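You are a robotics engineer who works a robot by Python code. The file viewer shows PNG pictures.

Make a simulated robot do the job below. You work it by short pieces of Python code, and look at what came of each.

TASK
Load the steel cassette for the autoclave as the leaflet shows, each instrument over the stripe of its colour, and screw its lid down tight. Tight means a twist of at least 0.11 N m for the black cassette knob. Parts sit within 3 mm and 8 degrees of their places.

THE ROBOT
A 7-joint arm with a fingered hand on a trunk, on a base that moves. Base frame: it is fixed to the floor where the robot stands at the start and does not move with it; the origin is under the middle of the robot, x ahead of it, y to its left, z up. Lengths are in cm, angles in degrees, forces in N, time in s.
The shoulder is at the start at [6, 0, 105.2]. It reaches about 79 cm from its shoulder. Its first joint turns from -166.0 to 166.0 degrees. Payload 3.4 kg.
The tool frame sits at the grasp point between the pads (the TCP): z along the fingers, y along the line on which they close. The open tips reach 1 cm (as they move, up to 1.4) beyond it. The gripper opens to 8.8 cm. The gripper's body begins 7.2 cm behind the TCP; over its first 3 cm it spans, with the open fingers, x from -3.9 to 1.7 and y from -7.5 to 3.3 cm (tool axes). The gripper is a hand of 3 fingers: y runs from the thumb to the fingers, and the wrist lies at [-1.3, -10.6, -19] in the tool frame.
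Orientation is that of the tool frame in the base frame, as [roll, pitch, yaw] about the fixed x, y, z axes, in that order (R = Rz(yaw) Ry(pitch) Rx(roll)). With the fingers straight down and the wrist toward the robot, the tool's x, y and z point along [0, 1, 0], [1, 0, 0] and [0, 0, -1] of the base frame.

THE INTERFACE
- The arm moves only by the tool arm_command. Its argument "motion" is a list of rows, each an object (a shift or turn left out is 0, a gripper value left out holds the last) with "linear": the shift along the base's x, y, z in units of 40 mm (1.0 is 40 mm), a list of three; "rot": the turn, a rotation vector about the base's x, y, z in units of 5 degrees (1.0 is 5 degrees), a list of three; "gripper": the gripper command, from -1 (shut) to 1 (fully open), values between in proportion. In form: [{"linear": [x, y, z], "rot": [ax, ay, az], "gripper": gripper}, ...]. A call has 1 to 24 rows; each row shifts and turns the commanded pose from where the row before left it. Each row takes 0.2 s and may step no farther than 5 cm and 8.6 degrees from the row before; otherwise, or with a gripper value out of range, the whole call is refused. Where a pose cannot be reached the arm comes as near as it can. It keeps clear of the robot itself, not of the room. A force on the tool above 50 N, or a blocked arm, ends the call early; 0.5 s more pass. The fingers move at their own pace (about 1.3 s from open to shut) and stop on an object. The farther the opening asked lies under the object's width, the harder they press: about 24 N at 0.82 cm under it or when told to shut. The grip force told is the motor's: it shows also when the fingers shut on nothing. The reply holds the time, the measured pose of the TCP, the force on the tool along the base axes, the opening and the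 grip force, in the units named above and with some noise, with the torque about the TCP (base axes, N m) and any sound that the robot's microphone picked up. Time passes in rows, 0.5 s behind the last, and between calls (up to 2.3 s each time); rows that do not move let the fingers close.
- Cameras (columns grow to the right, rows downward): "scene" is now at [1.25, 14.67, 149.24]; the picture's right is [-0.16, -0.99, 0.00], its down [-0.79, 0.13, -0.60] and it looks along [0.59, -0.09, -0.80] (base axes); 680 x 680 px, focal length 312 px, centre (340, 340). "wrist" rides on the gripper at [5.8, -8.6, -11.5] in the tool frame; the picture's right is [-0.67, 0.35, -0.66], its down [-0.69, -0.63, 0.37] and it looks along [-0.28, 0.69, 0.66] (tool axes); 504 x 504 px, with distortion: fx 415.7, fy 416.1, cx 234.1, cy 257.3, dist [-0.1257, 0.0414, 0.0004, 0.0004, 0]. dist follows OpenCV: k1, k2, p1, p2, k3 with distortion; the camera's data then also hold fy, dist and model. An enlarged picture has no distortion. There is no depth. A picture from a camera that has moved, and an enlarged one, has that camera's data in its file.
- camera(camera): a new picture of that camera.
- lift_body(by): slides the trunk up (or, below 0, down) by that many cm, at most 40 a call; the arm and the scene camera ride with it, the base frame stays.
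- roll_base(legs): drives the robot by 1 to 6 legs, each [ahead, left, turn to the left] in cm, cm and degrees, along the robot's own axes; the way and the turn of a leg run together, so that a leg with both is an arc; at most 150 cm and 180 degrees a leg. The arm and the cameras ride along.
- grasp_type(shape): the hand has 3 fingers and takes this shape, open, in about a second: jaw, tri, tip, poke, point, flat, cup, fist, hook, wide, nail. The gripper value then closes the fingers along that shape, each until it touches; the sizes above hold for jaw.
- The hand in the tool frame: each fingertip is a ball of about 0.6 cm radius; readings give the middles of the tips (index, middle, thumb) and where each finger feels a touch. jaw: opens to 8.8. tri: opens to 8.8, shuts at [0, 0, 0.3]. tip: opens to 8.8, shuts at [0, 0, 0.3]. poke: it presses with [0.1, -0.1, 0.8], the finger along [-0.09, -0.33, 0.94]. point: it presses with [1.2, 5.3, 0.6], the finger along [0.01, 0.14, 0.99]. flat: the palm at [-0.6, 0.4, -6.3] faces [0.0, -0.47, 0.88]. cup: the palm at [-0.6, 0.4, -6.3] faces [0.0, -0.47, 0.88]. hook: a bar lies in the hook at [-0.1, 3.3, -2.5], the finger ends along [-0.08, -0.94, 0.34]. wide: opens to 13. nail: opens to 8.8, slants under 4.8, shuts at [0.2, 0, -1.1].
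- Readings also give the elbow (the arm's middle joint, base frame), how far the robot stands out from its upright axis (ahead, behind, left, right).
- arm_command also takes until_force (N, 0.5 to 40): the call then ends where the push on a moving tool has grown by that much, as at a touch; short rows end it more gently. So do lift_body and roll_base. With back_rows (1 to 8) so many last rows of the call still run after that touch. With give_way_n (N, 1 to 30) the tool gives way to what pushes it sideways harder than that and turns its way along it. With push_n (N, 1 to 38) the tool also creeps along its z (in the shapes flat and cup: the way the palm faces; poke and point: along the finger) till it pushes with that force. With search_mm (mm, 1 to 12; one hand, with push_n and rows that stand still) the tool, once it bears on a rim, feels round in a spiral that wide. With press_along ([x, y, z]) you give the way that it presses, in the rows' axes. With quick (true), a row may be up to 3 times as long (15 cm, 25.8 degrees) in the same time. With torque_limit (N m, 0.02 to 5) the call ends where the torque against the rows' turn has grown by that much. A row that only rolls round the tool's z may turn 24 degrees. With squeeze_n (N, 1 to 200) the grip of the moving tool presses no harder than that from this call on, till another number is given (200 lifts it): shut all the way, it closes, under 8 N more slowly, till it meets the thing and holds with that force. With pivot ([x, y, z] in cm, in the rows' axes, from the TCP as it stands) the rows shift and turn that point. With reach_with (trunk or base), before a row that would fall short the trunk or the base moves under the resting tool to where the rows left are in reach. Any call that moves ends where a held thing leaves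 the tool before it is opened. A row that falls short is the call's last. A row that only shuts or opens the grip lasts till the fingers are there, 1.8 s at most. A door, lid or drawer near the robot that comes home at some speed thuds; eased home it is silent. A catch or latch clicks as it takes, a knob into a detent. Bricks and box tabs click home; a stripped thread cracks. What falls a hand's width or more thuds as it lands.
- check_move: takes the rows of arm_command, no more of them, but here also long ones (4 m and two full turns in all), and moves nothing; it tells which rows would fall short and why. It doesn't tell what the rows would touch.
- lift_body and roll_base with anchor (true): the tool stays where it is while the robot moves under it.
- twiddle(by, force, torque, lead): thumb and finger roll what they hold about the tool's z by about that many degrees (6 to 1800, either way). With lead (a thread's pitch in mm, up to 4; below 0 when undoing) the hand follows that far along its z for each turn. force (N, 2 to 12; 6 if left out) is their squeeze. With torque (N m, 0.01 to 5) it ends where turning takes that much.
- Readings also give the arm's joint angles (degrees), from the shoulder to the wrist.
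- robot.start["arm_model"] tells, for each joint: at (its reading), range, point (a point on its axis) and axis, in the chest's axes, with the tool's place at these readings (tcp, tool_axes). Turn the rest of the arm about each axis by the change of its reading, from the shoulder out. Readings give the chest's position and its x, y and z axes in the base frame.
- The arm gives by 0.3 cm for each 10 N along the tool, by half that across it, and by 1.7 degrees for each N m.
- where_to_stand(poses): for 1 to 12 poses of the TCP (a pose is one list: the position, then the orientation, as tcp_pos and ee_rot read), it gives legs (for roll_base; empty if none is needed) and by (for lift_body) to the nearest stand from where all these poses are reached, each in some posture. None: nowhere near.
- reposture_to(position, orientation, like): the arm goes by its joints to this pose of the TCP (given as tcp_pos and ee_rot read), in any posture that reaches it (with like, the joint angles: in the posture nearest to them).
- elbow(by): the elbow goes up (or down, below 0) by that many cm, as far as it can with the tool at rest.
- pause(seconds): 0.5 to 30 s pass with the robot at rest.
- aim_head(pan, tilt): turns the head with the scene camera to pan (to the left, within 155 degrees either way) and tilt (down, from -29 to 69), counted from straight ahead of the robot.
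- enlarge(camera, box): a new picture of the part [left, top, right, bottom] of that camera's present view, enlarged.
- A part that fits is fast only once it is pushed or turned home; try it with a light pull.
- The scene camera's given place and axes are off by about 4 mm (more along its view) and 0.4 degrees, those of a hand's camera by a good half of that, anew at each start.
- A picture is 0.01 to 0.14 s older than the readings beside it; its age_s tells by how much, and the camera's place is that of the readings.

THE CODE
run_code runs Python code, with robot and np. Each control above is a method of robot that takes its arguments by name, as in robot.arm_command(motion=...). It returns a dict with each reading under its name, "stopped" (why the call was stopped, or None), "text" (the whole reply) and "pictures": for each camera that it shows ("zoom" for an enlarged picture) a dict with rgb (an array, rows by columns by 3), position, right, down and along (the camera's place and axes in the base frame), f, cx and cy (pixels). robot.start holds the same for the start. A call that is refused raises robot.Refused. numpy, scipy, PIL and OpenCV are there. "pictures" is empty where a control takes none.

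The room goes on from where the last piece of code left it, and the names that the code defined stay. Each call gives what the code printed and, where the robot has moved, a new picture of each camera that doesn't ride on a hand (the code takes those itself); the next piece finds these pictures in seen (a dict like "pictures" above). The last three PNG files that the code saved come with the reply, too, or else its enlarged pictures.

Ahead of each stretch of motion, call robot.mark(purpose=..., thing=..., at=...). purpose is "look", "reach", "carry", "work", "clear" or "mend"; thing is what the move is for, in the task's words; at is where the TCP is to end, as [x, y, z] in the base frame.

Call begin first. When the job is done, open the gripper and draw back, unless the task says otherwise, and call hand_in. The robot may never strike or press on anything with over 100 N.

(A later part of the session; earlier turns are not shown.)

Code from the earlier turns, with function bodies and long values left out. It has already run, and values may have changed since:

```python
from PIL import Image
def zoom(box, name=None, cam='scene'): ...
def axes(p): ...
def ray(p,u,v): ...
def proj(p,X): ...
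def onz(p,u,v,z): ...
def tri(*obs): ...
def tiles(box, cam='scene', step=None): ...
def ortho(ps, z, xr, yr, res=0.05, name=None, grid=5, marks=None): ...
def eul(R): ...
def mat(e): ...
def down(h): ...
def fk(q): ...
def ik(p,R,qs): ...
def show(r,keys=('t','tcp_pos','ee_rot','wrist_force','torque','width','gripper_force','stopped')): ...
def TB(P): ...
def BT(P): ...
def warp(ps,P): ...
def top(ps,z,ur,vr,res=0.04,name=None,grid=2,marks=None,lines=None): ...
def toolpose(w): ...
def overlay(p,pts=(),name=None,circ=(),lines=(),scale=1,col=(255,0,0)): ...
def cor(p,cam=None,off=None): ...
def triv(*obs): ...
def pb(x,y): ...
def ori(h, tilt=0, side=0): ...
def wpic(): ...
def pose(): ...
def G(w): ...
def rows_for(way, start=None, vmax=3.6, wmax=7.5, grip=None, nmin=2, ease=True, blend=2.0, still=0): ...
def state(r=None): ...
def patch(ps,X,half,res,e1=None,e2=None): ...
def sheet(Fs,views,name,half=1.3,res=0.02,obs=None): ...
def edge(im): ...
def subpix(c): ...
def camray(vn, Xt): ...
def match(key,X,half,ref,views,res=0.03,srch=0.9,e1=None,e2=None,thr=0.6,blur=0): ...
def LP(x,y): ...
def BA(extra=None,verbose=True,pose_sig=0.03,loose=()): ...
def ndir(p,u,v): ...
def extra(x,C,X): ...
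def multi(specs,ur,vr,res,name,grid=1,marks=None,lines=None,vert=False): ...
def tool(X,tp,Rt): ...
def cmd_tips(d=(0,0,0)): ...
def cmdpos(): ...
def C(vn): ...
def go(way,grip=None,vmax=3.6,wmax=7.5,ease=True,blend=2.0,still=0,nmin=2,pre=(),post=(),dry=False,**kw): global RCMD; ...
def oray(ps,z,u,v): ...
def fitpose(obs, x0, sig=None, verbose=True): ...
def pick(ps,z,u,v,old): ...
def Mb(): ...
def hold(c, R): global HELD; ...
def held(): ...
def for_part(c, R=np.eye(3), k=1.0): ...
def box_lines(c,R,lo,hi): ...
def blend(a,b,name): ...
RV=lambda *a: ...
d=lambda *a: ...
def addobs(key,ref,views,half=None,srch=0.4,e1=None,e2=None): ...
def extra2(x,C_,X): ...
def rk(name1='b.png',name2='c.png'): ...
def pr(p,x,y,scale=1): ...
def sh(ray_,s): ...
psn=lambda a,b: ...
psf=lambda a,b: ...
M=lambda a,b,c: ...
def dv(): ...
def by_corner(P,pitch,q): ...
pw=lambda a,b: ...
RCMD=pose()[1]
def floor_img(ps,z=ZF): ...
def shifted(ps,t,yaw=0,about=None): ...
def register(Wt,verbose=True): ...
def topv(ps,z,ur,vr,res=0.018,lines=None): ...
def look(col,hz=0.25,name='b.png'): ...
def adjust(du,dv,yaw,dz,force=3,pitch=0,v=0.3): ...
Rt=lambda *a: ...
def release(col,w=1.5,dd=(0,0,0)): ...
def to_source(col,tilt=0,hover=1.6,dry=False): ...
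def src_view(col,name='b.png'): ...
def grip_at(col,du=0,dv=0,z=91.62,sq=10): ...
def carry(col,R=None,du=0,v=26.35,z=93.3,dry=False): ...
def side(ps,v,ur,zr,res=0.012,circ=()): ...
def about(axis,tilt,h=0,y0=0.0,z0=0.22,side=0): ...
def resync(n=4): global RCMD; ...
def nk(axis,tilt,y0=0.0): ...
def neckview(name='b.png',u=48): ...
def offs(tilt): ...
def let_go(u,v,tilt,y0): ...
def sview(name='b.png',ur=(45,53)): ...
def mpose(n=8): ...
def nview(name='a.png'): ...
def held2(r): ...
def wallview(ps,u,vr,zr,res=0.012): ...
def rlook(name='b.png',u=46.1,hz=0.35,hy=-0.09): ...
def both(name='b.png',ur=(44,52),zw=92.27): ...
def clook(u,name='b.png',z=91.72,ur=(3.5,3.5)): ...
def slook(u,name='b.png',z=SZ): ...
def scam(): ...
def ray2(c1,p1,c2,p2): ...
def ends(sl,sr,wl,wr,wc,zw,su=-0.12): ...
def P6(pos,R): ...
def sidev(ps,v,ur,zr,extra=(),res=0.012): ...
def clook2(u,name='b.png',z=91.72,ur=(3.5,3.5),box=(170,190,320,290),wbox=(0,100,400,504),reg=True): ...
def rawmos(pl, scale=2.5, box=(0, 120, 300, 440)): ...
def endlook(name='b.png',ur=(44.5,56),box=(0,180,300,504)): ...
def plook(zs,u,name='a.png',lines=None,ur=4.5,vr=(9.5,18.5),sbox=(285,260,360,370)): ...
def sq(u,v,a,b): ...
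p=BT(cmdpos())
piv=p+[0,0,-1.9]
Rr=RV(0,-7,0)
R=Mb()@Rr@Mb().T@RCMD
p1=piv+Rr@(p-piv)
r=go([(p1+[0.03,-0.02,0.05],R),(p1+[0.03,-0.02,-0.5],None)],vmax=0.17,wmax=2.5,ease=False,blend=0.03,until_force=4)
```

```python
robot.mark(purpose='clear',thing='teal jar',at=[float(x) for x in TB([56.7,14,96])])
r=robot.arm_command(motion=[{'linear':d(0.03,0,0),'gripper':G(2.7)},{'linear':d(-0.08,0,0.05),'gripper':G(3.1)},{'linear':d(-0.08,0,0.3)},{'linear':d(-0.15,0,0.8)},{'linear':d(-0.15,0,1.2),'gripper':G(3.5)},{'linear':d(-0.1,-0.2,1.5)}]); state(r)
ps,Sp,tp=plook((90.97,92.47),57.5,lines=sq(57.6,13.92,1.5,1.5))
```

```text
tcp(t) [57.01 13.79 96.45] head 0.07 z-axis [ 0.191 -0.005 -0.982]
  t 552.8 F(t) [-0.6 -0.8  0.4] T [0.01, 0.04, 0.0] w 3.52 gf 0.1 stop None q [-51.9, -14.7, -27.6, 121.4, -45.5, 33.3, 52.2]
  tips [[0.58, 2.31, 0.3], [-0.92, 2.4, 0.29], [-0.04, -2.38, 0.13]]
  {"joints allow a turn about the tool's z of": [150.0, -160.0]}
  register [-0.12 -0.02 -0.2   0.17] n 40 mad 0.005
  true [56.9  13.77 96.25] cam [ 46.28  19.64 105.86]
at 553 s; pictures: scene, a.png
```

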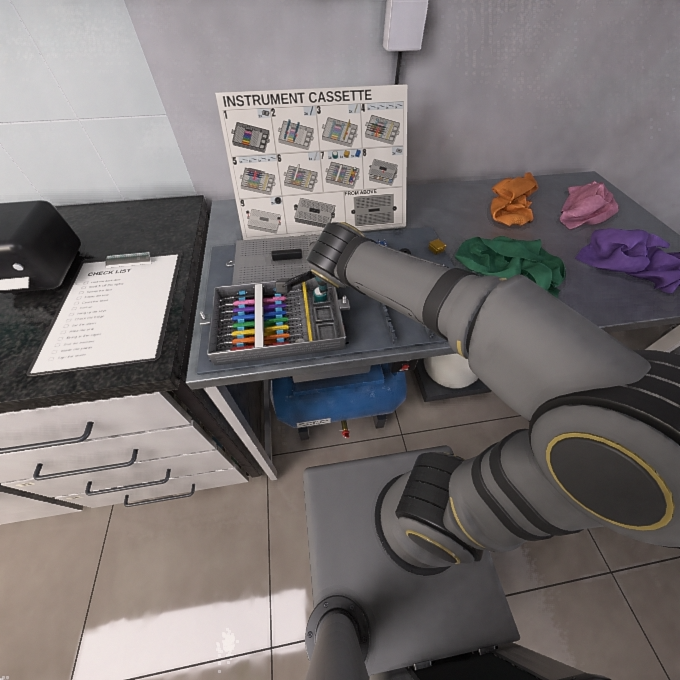

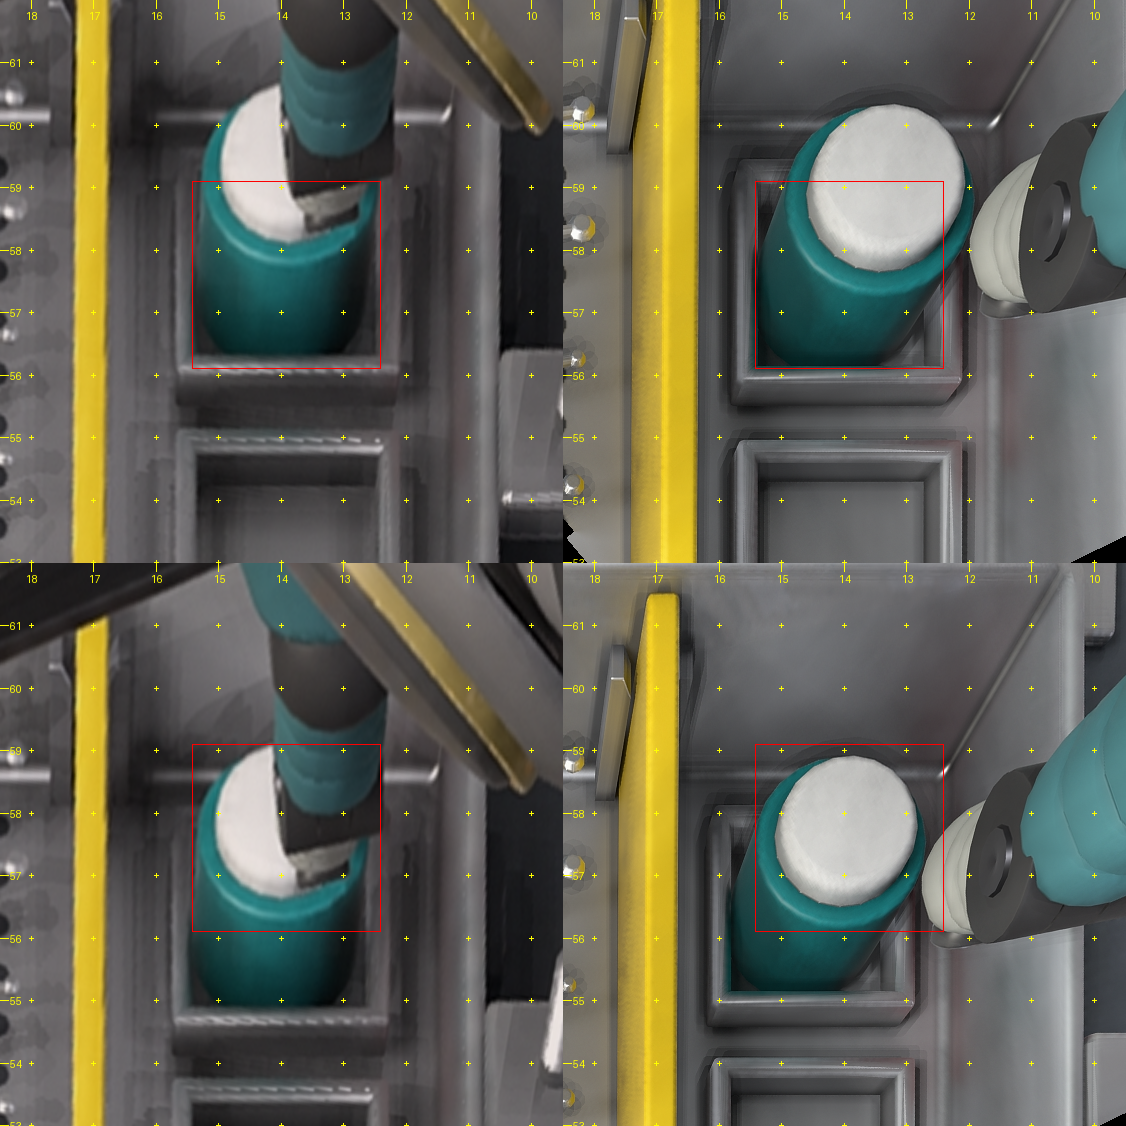

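```python
robot.mark(purpose='reach',thing='blue bur block',at=[float(x) for x in TB([71.3,-2.3,91.35])])
resync()
way=[((58.5,12,98.3),None),((70.5,-1,97.5),ori(-3.5,0)),((71.3,-2.3,96),None),((71.3,-2.3,94.0),None)]
r=go(way,still=2,grip=lambda s:5.5 if s>0.3 else None); print(BT(r['elbow']))
Wt=tiles([0,100,400,504],'wrist'); Wp=cor(Wt); print('cam',BT(Wp[0]['position']).round(2))
Image.fromarray(np.hstack([topv(Wp,91.36,(66,77),(-7,3),0.016),topv(Wp,89.97,(66,77),(-7,3),0.016)])).save('a.png')
```

```text
tcp(t) [71.17 -2.22 93.88] head -3.58 z-axis [ 0.001  0.002 -1.   ]
  t 556.1 F(t) [0.1 0.4 0.5] T [0.02, 0.0, 0.01] w 5.44 gf 0.0 stop None q [-23.9, 28.2, -43.5, 79.7, 33.5, 44.6, -23.2]
  tips [[0.58, 3.36, 0.33], [-0.91, 3.31, 0.37], [-0.05, -3.36, 0.29]]
  {'mean force': [-0.11, -0.04, -0.19], "joints allow a turn about the tool's z of": [80.0, -70.0]}
  cmd [71.3  -2.29 94.06]
[ 30.915   6.438 115.27 ]
cam [ 62.94   4.14 105.38]
at 556 s; pictures: scene, a.png
```

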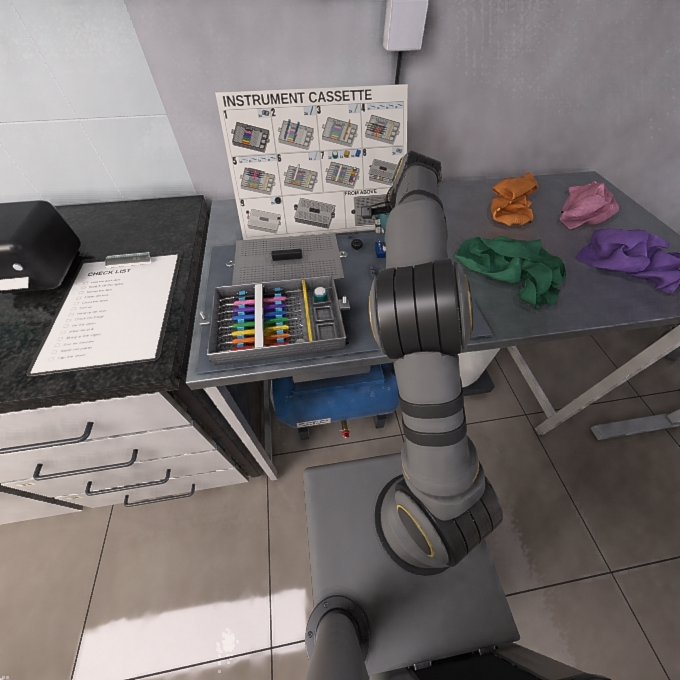

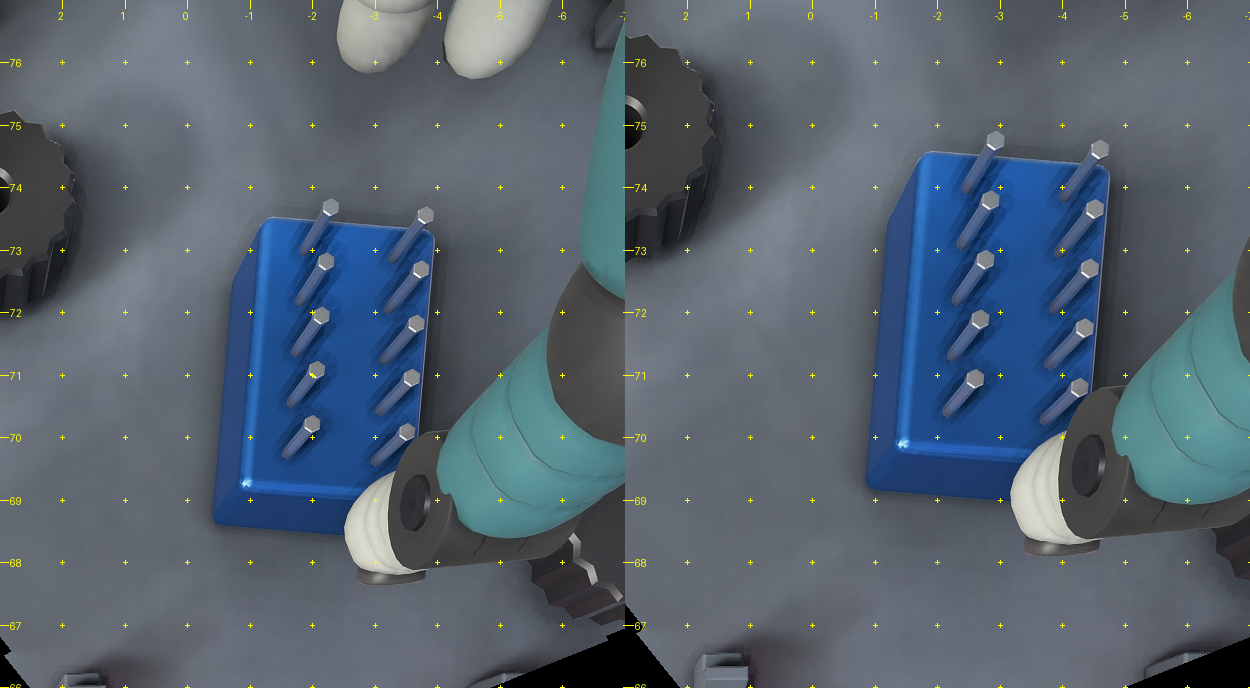

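```python
p=BT(cmdpos()); pg=p+[0.1,-0.04,-2.55]
r=go([(p+[0.1,-0.04,-0.8],Rt(0,0,-1.1)@RCMD),(pg,None)],vmax=0.7,blend=0.2,still=1,until_force=3)
ok=False
if not r['stopped']:
    r=robot.arm_command(motion=[{'gripper':-1},{},{}],squeeze_n=8); state(r)
    ok=held2(r) and r['gripper_force']>5
print(ok)
if ok:
    robot.mark(purpose='carry',thing='blue bur block',at=[float(x) for x in TB([49.2,14.1,92.35])])
    p=BT(cmdpos())
    way=[(p+[0,0,2.5],None),((68.5,-0.5,98.5),None),((50.5,12.8,98.5),ori(0,2)),((49.4,14.15,97),None),((49.4,14.15,94.0),None)]
    r=go(way,still=2)
    ps,Sp,tp=plook((90.97,93.95),49.5,lines=sq(47.7,13.92,2.3,1.5),ur=5.5)
```

```text
tcp(t) [71.42 -2.53 91.32] head -4.70 z-axis [-0.     0.002 -1.   ]
  t 557.7 F(t) [-0.1 -0.3 -0.8] T [0.04, 0.02, -0.01] w 5.44 gf 0.0 stop None q [-25.3, 30.1, -44.8, 82.8, 36.5, 40.9, -24.7]
  tips [[0.58, 3.36, 0.33], [-0.91, 3.31, 0.37], [-0.05, -3.36, 0.29]]
  {"joints allow a turn about the tool's z of": [90.0, -70.0]}
  cmd [71.4  -2.33 91.5 ]
tcp(t) [71.41 -2.52 91.3 ] head -4.67 z-axis [-0.     0.001 -1.   ]
  t 559.2 F(t) [-0.2 -0.7 -0.1] T [0.04, 0.01, -0.01] w 4.03 gf 7.9 stop None q [-25.3, 30.0, -44.8, 82.9, 36.5, 40.9, -24.7]
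  tips [[0.48, 2.41, 0.31], [-0.85, 2.52, 0.34], [0.01, -2.63, 0.2]]
  {'mean force': [-0.06, 0.0, 0.08], 'touch': [[0.49, 2.23, 0.37], [-0.88, 2.15, 0.38], [0.01, -2.17, 0.23]], "joints allow a turn about the tool's z of": [90.0, -70.0]}
True
tcp(t) [49.51 14.04 93.8 ] head -0.03 z-axis [-0.035 -0.004 -0.999]
  t 563.0 F(t) [-0.   0.3 -0.8] T [-0.02, 0.02, 0.01] w 3.89 gf 8.2 stop None q [-55.4, -22.7, -25.9, 127.2, -36.3, 46.7, 47.5]
  tips [[0.48, 2.41, 0.31], [-0.85, 2.52, 0.34], [-0.04, -2.72, 0.32]]
  {'mean force': [0.12, 0.15, -0.58], 'touch': [[0.52, 2.05, 0.25], [-0.87, 2.08, 0.33], [0.02, -2.31, 0.32]], "joints allow a turn about the tool's z of": [140.0, -170.0]}
  cmd [49.45 14.14 94.01]
  register [-0.27  0.   -0.08  0.35] n 144 mad 0.004
  true [49.24 14.04 93.73] cam [ 41.09  19.86 105.5 ]
at 563 s; pictures: scene, a.png
```

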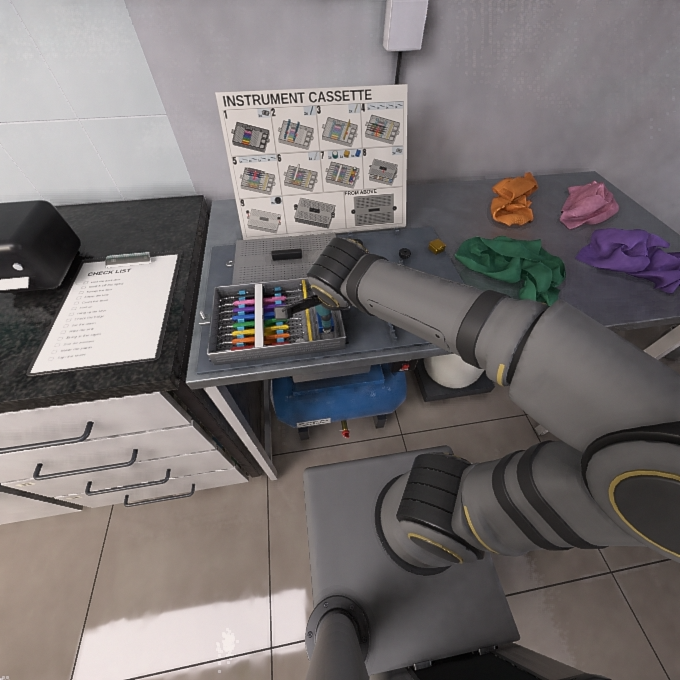

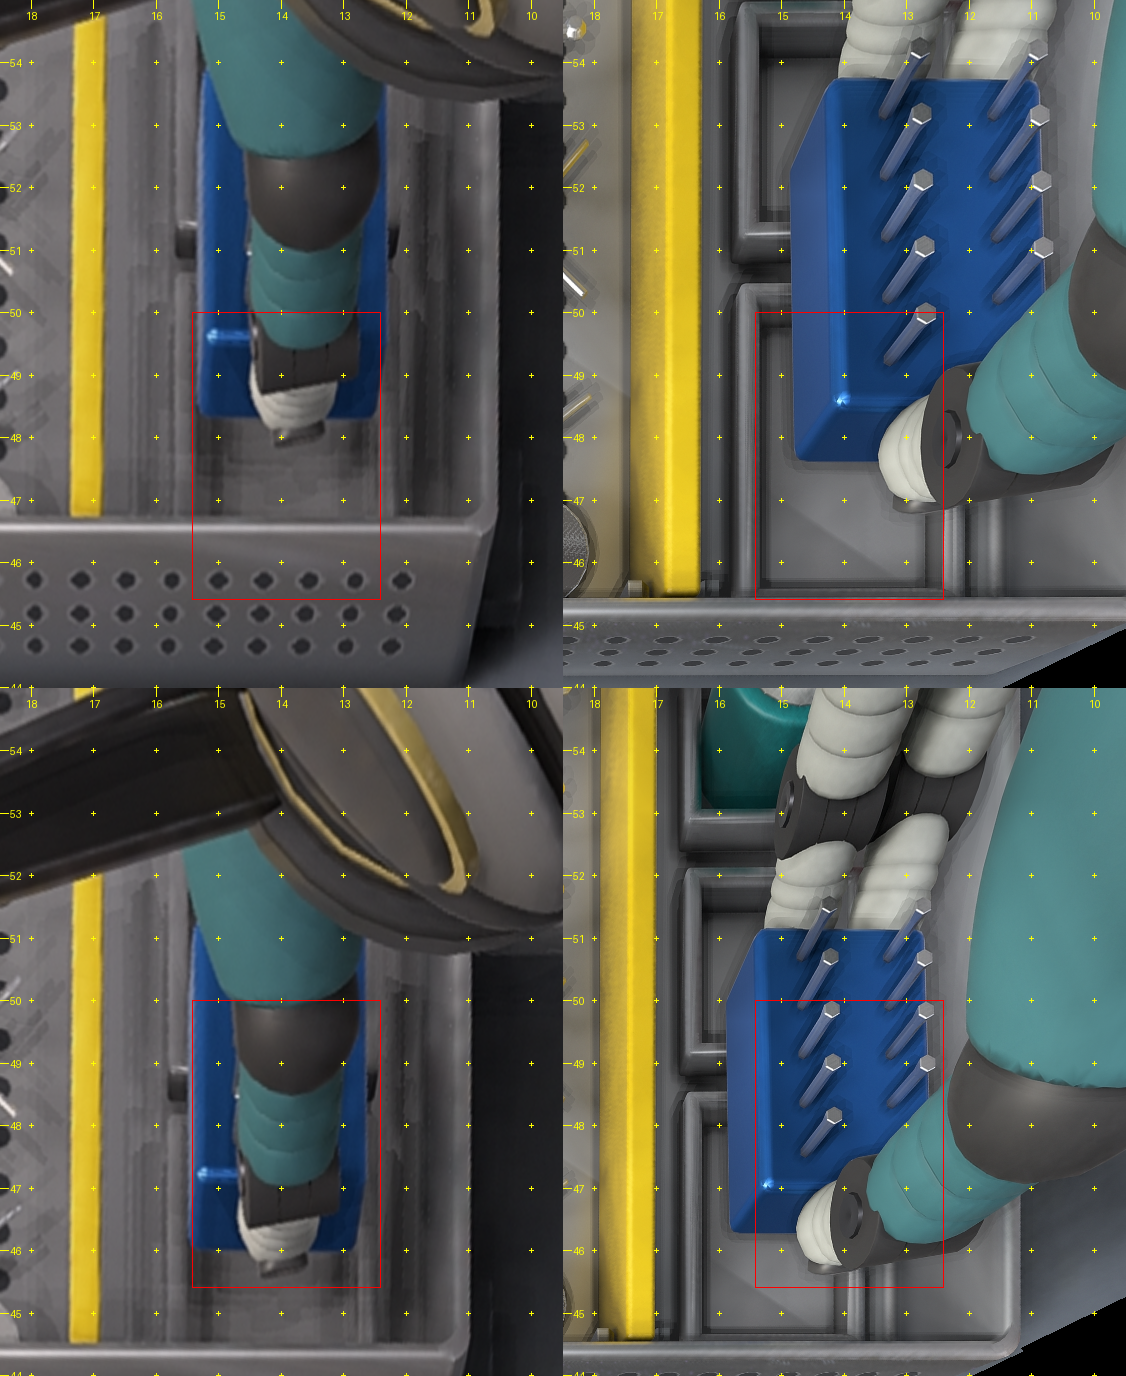

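```python
p=BT(cmdpos()); R=Rt(0,0,-1.0)@RCMD
r=go([(p+[0.08,-0.05,-0.4],R),(p+[0.08,-0.05,-1.25],None)],vmax=0.3,ease=False,blend=0.05,until_force=3)
if r['stopped']: resync()
ps,Sp,tp=plook((91.0,),49.5,lines=sq(47.8,13.92,2.32,1.5),ur=5.5)
```

```text
tcp(t) [49.48 14.01 92.6 ] head -1.17 z-axis [-0.034 -0.001 -0.999]
  t 564.5 F(t) [-0.5  0.5 -0.8] T [0.0, -0.01, 0.03] w 3.89 gf 8.4 stop None q [-54.4, -21.7, -25.3, 128.8, -37.4, 44.8, 50.1]
  tips [[0.48, 2.41, 0.31], [-0.85, 2.52, 0.34], [-0.04, -2.72, 0.32]]
  {'touch': [[0.54, 2.17, 0.26], [-0.9, 2.08, 0.27], [-0.01, -2.39, 0.32]], "joints allow a turn about the tool's z of": [150.0, -190.0]}
  cmd [49.52 14.09 92.76]
  register [-0.21 -0.01 -0.02  0.42] n 141 mad 0.005
  true [49.27 14.   92.58] cam [ 41.23  19.95 104.34]
at 564 s; pictures: scene, a.png
```

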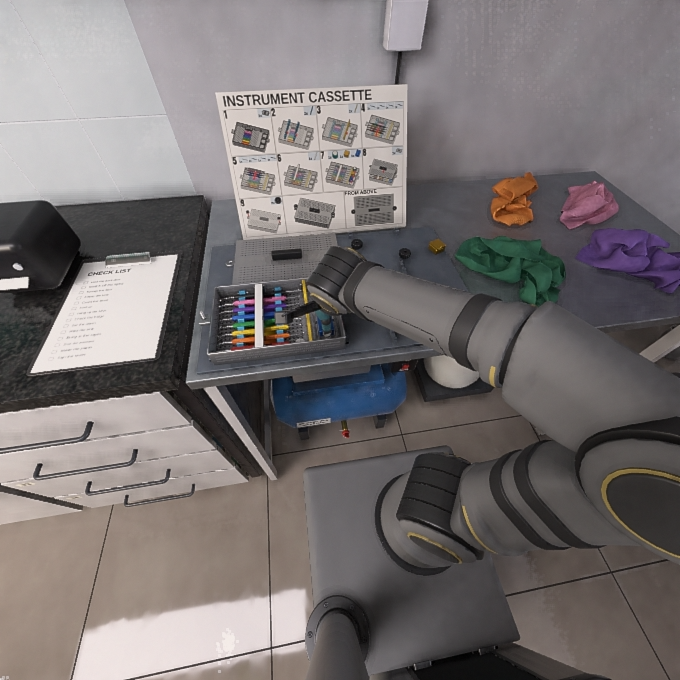

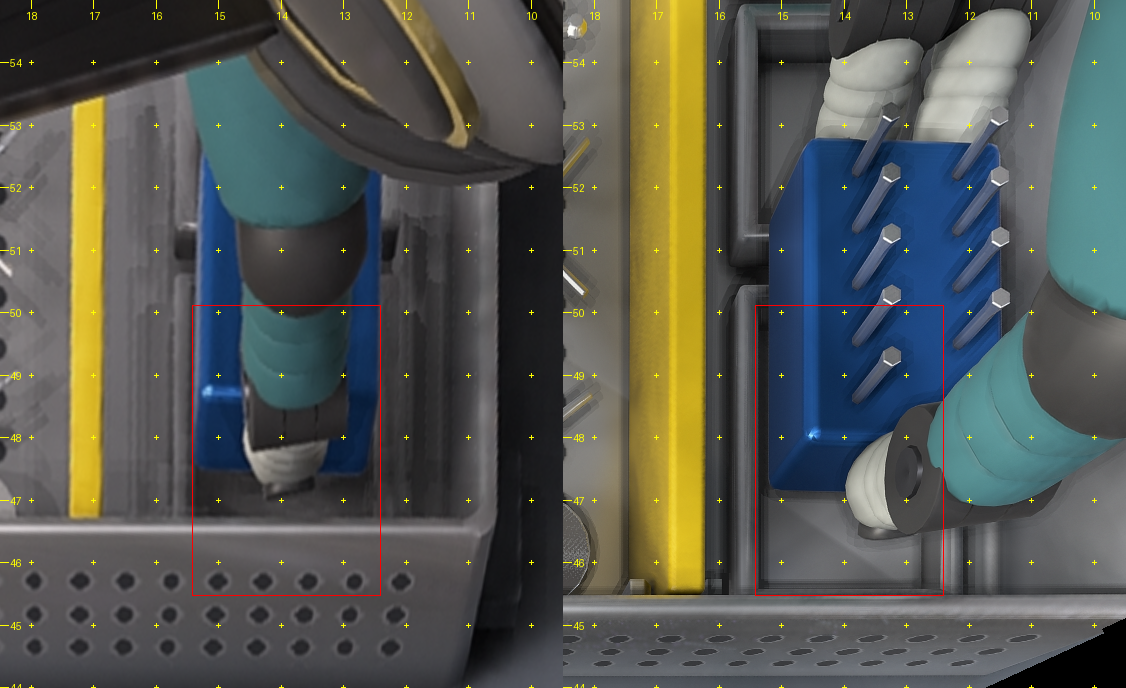

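```python
p=BT(cmdpos())
r=go([(p+[0.03,-0.02,-0.3],None)],vmax=0.1,ease=False,until_force=2)
if r['stopped']: resync()
r=robot.arm_command(motion=[{'gripper':G(4.35)},{'linear':d(0.12,0,0),'gripper':G(4.7)},{}]); state(r)
ps,Sp,tp=plook((91.0,),49.5,lines=sq(47.8,13.92,2.32,1.5),ur=5.5)
```

```text
tcp(t) [49.5  14.04 92.56] head -1.04 z-axis [-0.034 -0.002 -0.999]
  t 565.5 F(t) [0.1 0.3 0.1] T [0.01, 0.0, 0.0] w 3.89 gf 8.6 stop None q [-54.4, -21.5, -25.3, 129.0, -37.4, 44.5, 50.1]
  tips [[0.48, 2.41, 0.31], [-0.85, 2.52, 0.34], [-0.04, -2.72, 0.32]]
  {'touch': [[0.45, 2.12, 0.28], [-0.85, 2.14, 0.32], [0.03, -2.38, 0.29]], "joints allow a turn about the tool's z of": [150.0, -190.0]}
  cmd [49.56 14.08 92.46]
tcp(t) [49.64 14.11 92.48] head -1.12 z-axis [-0.035 -0.    -0.999]
  t 566.8 F(t) [-0.8  0.1  0.5] T [0.02, -0.03, 0.01] w 4.71 gf 0.1 stop None q [-54.3, -21.2, -25.6, 128.8, -37.3, 44.2, 49.9]
  tips [[0.58, 2.85, 0.32], [-0.86, 2.96, 0.27], [0.07, -3.06, 0.31]]
  {"joints allow a turn about the tool's z of": [150.0, -190.0]}
  register [-0.16 -0.17 -0.15  0.35] n 144 mad 0.005
  true [49.47 13.94 92.33] cam [ 41.44  19.89 104.12]
at 567 s; pictures: scene, a.png
```

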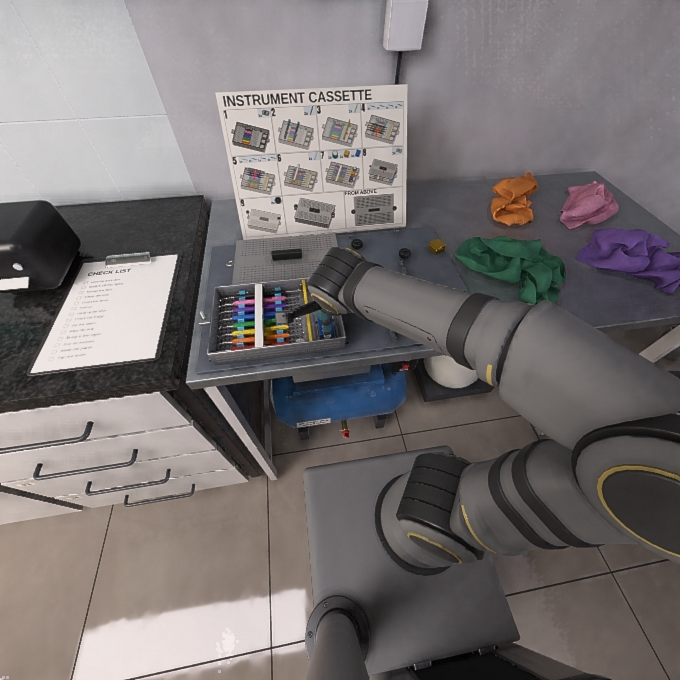

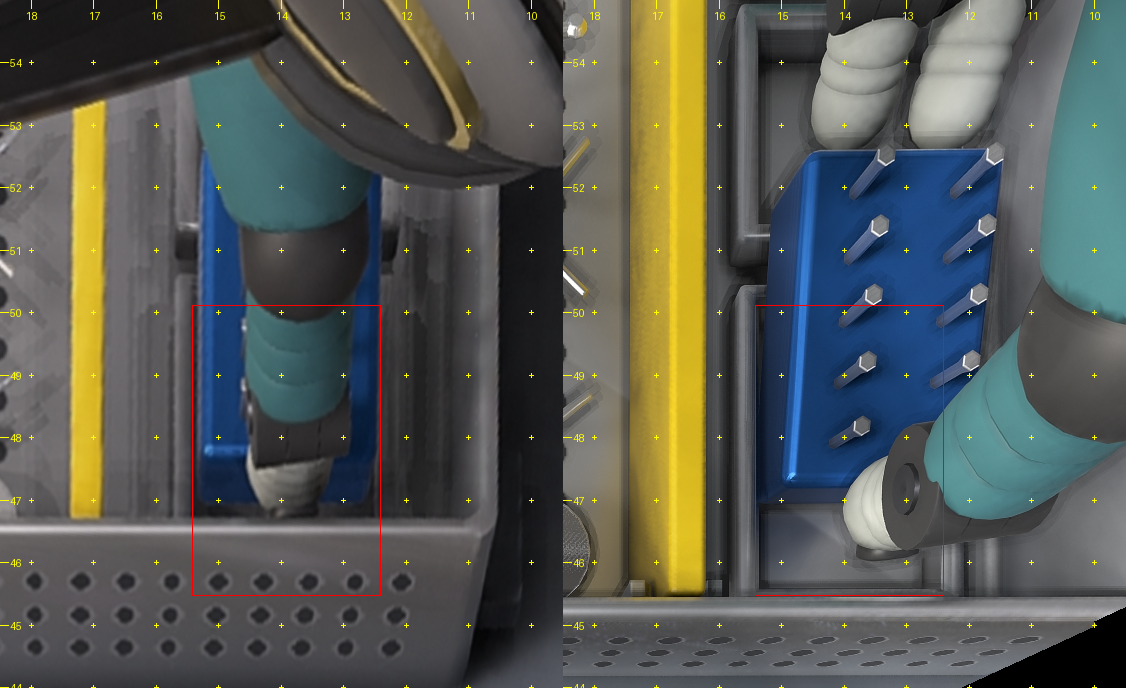

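```python
robot.mark(purpose='work',thing='blue bur block',at=[float(x) for x in TB([48.0,14.1,93.7])])
p=BT(cmdpos()); k=np.array([0,2.9,0.3]); f0=p+BT(RCMD@k); print(f0)
def fp(du,tilt,dz=0.0):
    R=ori(-0.5,tilt); return (f0+[du,0,dz]-BT(R@k),R)
r=go([fp(0,12),fp(-0.3,22),fp(-0.6,27)],vmax=0.9,wmax=6,blend=0.1,ease=False,until_force=4)
if r['stopped']: resync()
else:
    r=go([fp(-1.9,27)],vmax=0.22,ease=False,until_force=2.5)
    if r['stopped']: resync()
ps,Sp,tp=plook((91.0,91.74),49.0,lines=sq(47.8,13.92,2.32,1.5),ur=5)
```

```text
[52.526 13.973 92.037]
tcp(t) [49.58 13.97 93.59] head -0.85 z-axis [-0.45   0.005 -0.893]
  t 568.3 F(t) [ 0.  -0.3 -0.2] T [-0.02, 0.01, 0.02] w 4.69 gf 0.1 stop None q [-59.6, -2.5, -41.3, 106.0, -5.4, 66.3, 20.4]
  tips [[0.58, 2.85, 0.32], [-0.86, 2.96, 0.27], [0.0, -3.0, 0.31]]
  {"joints allow a turn about the tool's z of": [90.0, -110.0]}
  cmd [49.48 14.02 93.6 ]
tcp(t) [48.27 14.   93.52] head -0.75 z-axis [-0.449  0.007 -0.894]
  t 570.0 F(t) [0.5 0.5 0.6] T [0.01, 0.01, -0.03] w 4.71 gf 0.0 stop None q [-60.0, -6.2, -39.5, 109.1, -8.3, 66.3, 23.5]
  tips [[0.52, 3.01, 0.25], [-0.86, 2.96, 0.27], [0.0, -3.0, 0.31]]
  {'touch': [[0.49, 2.61, 0.71], [-0.86, 2.59, 0.7], None], "joints allow a turn about the tool's z of": [90.0, -110.0]}
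  cmd [48.16 14.01 93.59]
  register [-0.3  -0.05 -0.1   0.35] n 99 mad 0.004
  true [47.97 13.96 93.41] cam [ 45.57  19.78 107.55]
at 570 s; pictures: scene, a.png
```

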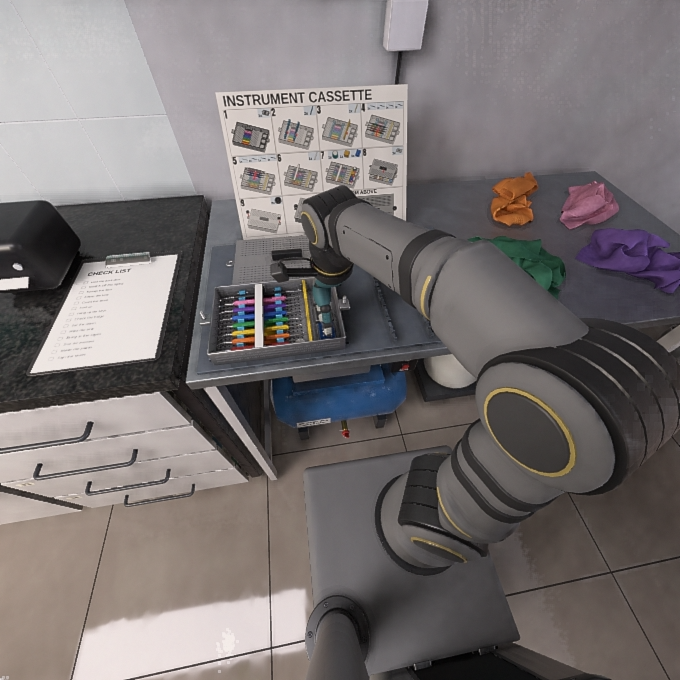

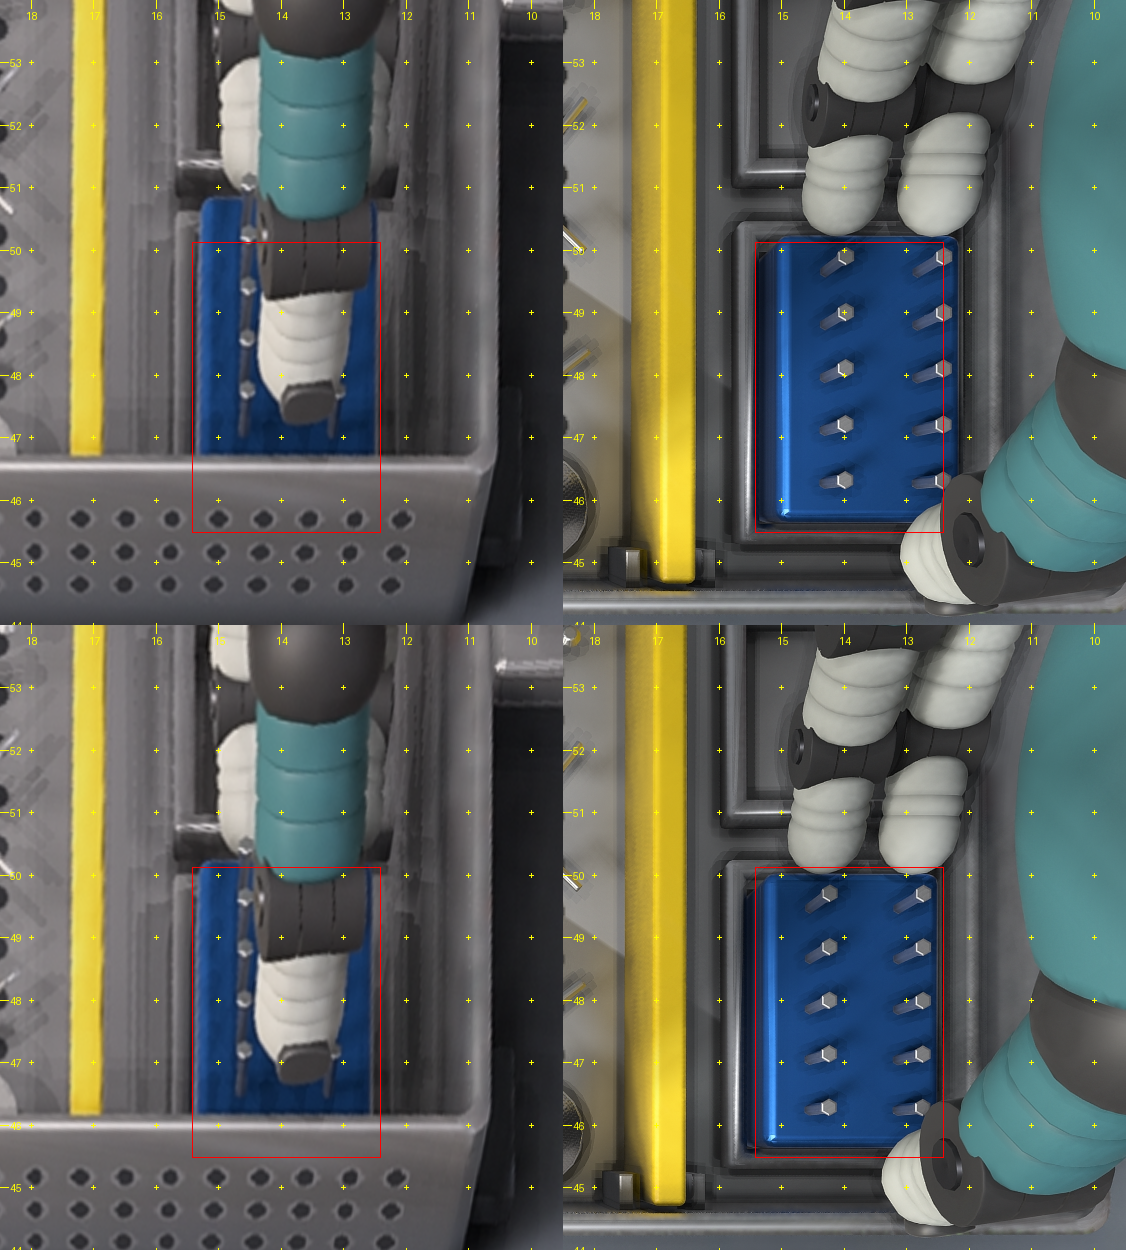

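```python
robot.mark(purpose='reach',thing='amber cube',at=[float(x) for x in TB([69.85,-15.5,91.8])])
p=BT(cmdpos())
way=[(p+[0.5,0,0.8],None),(p+[1.3,0,3.5],None),((53,11,99),ori(2,15)),((68.5,-13,97.5),ori(19,0)),((69.8,-15.5,96),None),((69.8,-15.5,94.2),None)]
r=go(way,still=2,grip=lambda s:4.1 if s>0.4 else None); print(BT(r['elbow']))
Wt=tiles([0,100,400,504],'wrist'); Wp=cor(Wt); print('cam',BT(Wp[0]['position']).round(2))
Image.fromarray(np.hstack([topv(Wp,91.9,(65,75),(-20,-11),0.016),topv(Wp,89.97,(65,75),(-20,-11),0.016)])).save('a.png')
```

```text
tcp(t) [ 69.85 -15.33  94.13] head 18.92 z-axis [-0.    -0.002 -1.   ]
  t 573.9 F(t) [ 0.8 -0.1 -0.6] T [0.03, 0.02, 0.0] w 4.13 gf 0.0 stop None q [3.6, 41.9, -44.4, 59.8, 61.4, 70.6, -66.5]
  tips [[0.54, 2.67, 0.29], [-0.93, 2.75, 0.28], [0.03, -2.69, 0.31]]
  {'mean force': [0.01, -0.05, -0.25], "joints allow a turn about the tool's z of": [110.0, -20.0]}
  cmd [ 69.77 -15.48  94.17]
[ 35.393  -0.653 111.19 ]
cam [ 59.83 -12.56 105.63]
at 574 s; pictures: scene, a.png
```

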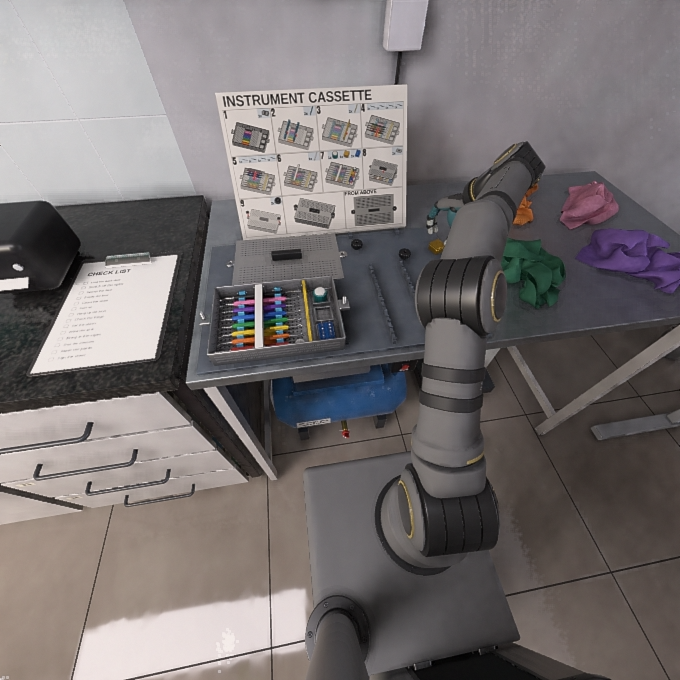

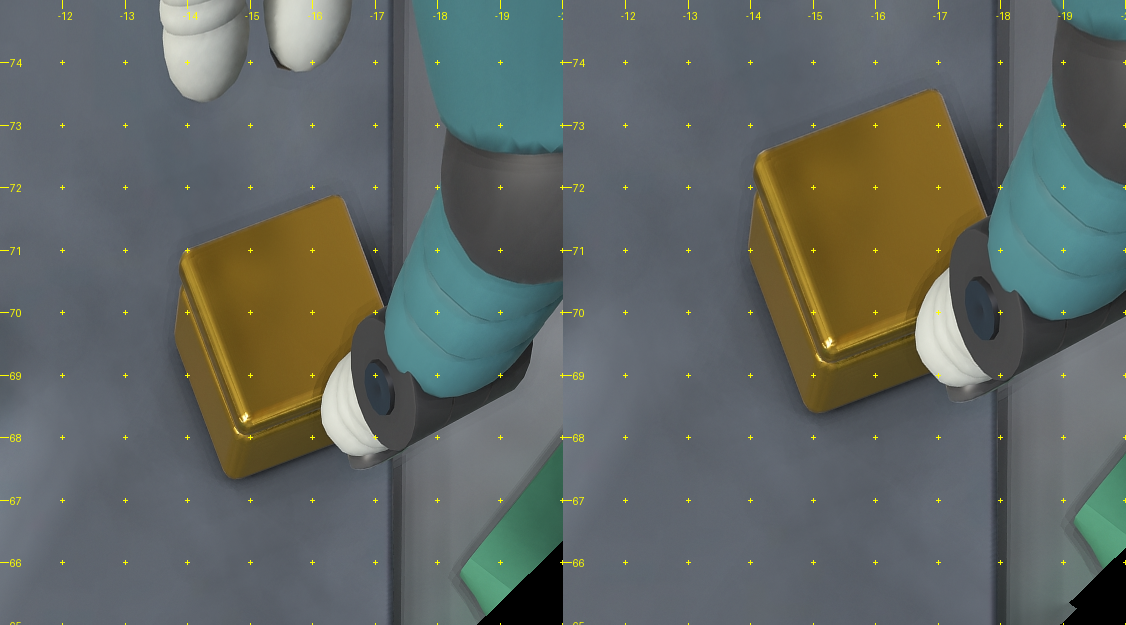

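```python
p=BT(cmdpos()); pg=p+[0.25,-0.25,-2.48]
r=go([(p+[0.25,-0.25,-0.7],Rt(0,0,1.1)@RCMD),(pg,None)],vmax=0.7,blend=0.2,still=1,until_force=3)
ok=False
if not r['stopped']:
    r=robot.arm_command(motion=[{'gripper':-1},{},{}],squeeze_n=8); state(r)
    ok=held2(r) and r['gripper_force']>5
print(ok)
if ok:
    robot.mark(purpose='carry',thing='amber cube',at=[float(x) for x in TB([53.1,14.1,92.05])])
    p=BT(cmdpos())
    way=[(p+[0,0,2.5],None),((68,-12.5,98.6),None),((54.5,12,98.6),ori(0,0)),((53.15,14.12,97),None),((53.15,14.12,93.9),None)]
    r=go(way,still=2)
    ps,Sp,tp=plook((91.0,93.85),53,lines=sq(53,13.92,1.65,1.5),ur=4.5)
```

```text
tcp(t) [ 70.03 -15.64  91.6 ] head 20.11 z-axis [ 0.002 -0.002 -1.   ]
  t 575.5 F(t) [ 0.1 -0.4 -0.6] T [0.02, 0.01, -0.02] w 4.13 gf 0.0 stop None q [3.4, 44.0, -45.0, 61.8, 64.3, 69.3, -70.6]
  tips [[0.54, 2.67, 0.29], [-0.93, 2.75, 0.28], [0.03, -2.69, 0.31]]
  {"joints allow a turn about the tool's z of": [120.0, -20.0]}
  cmd [ 70.03 -15.74  91.69]
tcp(t) [ 70.02 -15.64  91.58] head 20.08 z-axis [ 0.001 -0.002 -1.   ]
  t 577.0 F(t) [ 0.2 -0.1 -0.6] T [0.0, -0.04, 0.04] w 2.49 gf 8.4 stop None q [3.4, 44.0, -45.0, 61.8, 64.2, 69.3, -70.6]
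  tips [[0.47, 1.85, 0.33], [-1.02, 1.91, 0.33], [-0.01, -2.03, 0.32]]
  {'mean force': [0.23, 0.17, 0.17], 'touch': [[0.41, 1.47, 0.4], [-0.95, 1.45, 0.27], [-0.02, -1.49, 0.18]], "joints allow a turn about the tool's z of": [120.0, -20.0]}
True
tcp(t) [53.   14.1  93.91] head 0.16 z-axis [-0.001 -0.001 -1.   ]
  t 580.8 F(t) [-1.1  0.7  0.2] T [0.02, -0.03, -0.01] w 2.42 gf 8.1 stop None q [-46.0, -14.9, -21.8, 122.5, -30.2, 40.1, 40.8]
  tips [[0.47, 1.85, 0.33], [-0.9, 1.95, 0.39], [-0.01, -2.03, 0.32]]
  {'mean force': [0.0, -0.02, -0.08], 'touch': [[0.56, 1.48, 0.32], [-0.9, 1.46, 0.3], [-0.03, -1.62, 0.3]], "joints allow a turn about the tool's z of": [130.0, -160.0]}
  cmd [53.16 14.09 93.89]
  register [-0.17 -0.07 -0.16  0.27] n 104 mad 0.004
  true [52.84 14.04 93.76] cam [ 44.27  19.83 105.26]
at 581 s; pictures: scene, a.png
```

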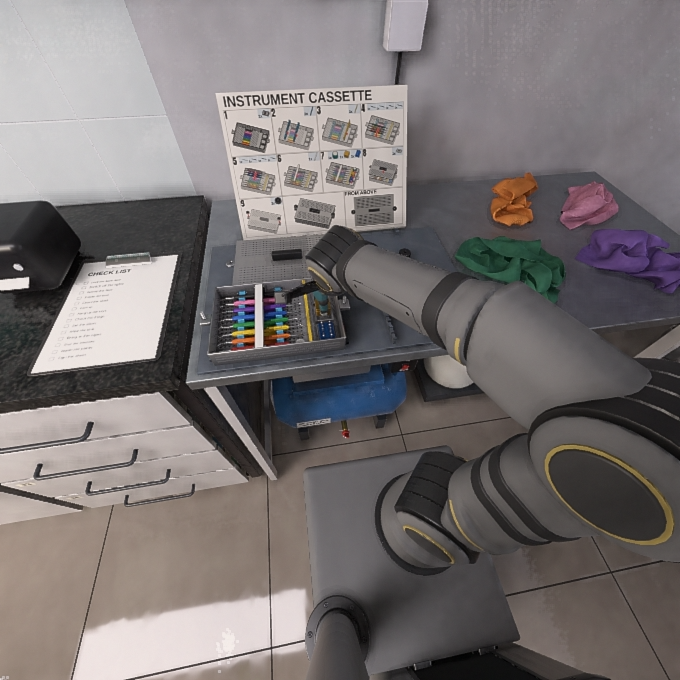

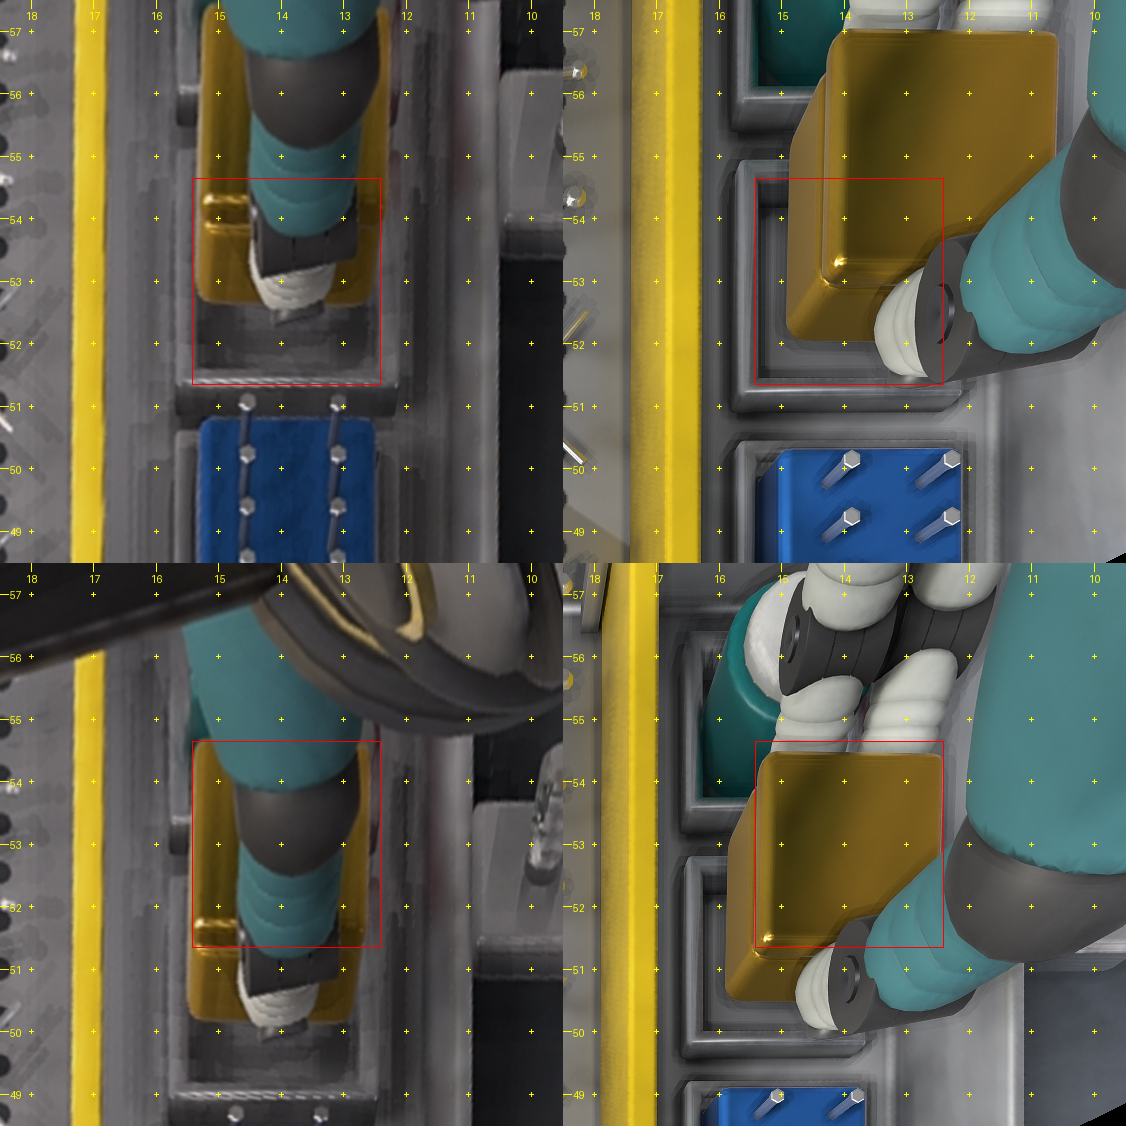

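```python
p=BT(cmdpos())
r=go([(p+[0.1,-0.06,-0.4],None),(p+[0.1,-0.06,-1.8],None)],vmax=0.25,ease=False,blend=0.05,until_force=3)
if r['stopped']: resync()
ps,Sp,tp=plook((91.0,),53,lines=sq(53,13.92,1.65,1.5),ur=4.5)
```

```text
tcp(t) [53.34 13.98 92.14] head 0.09 z-axis [-0.001  0.001 -1.   ]
  t 582.9 F(t) [ 0.8 -0.4 -0.2] T [0.0, -0.02, 0.03] w 2.34 gf 8.4 stop None q [-45.2, -13.3, -21.9, 124.6, -30.9, 36.6, 42.0]
  tips [[0.47, 1.85, 0.33], [-0.9, 1.95, 0.39], [-0.01, -2.03, 0.32]]
  {'touch': [[0.49, 1.55, 0.28], [-0.87, 1.46, 0.32], [0.06, -1.48, 0.32]], "joints allow a turn about the tool's z of": [150.0, -170.0]}
  cmd [53.26 14.02 92.07]
  register [-0.25 -0.12 -0.12  0.32] n 110 mad 0.005
  true [53.1  13.86 92.02] cam [ 44.53  19.64 103.52]
at 583 s; pictures: scene, a.png
```

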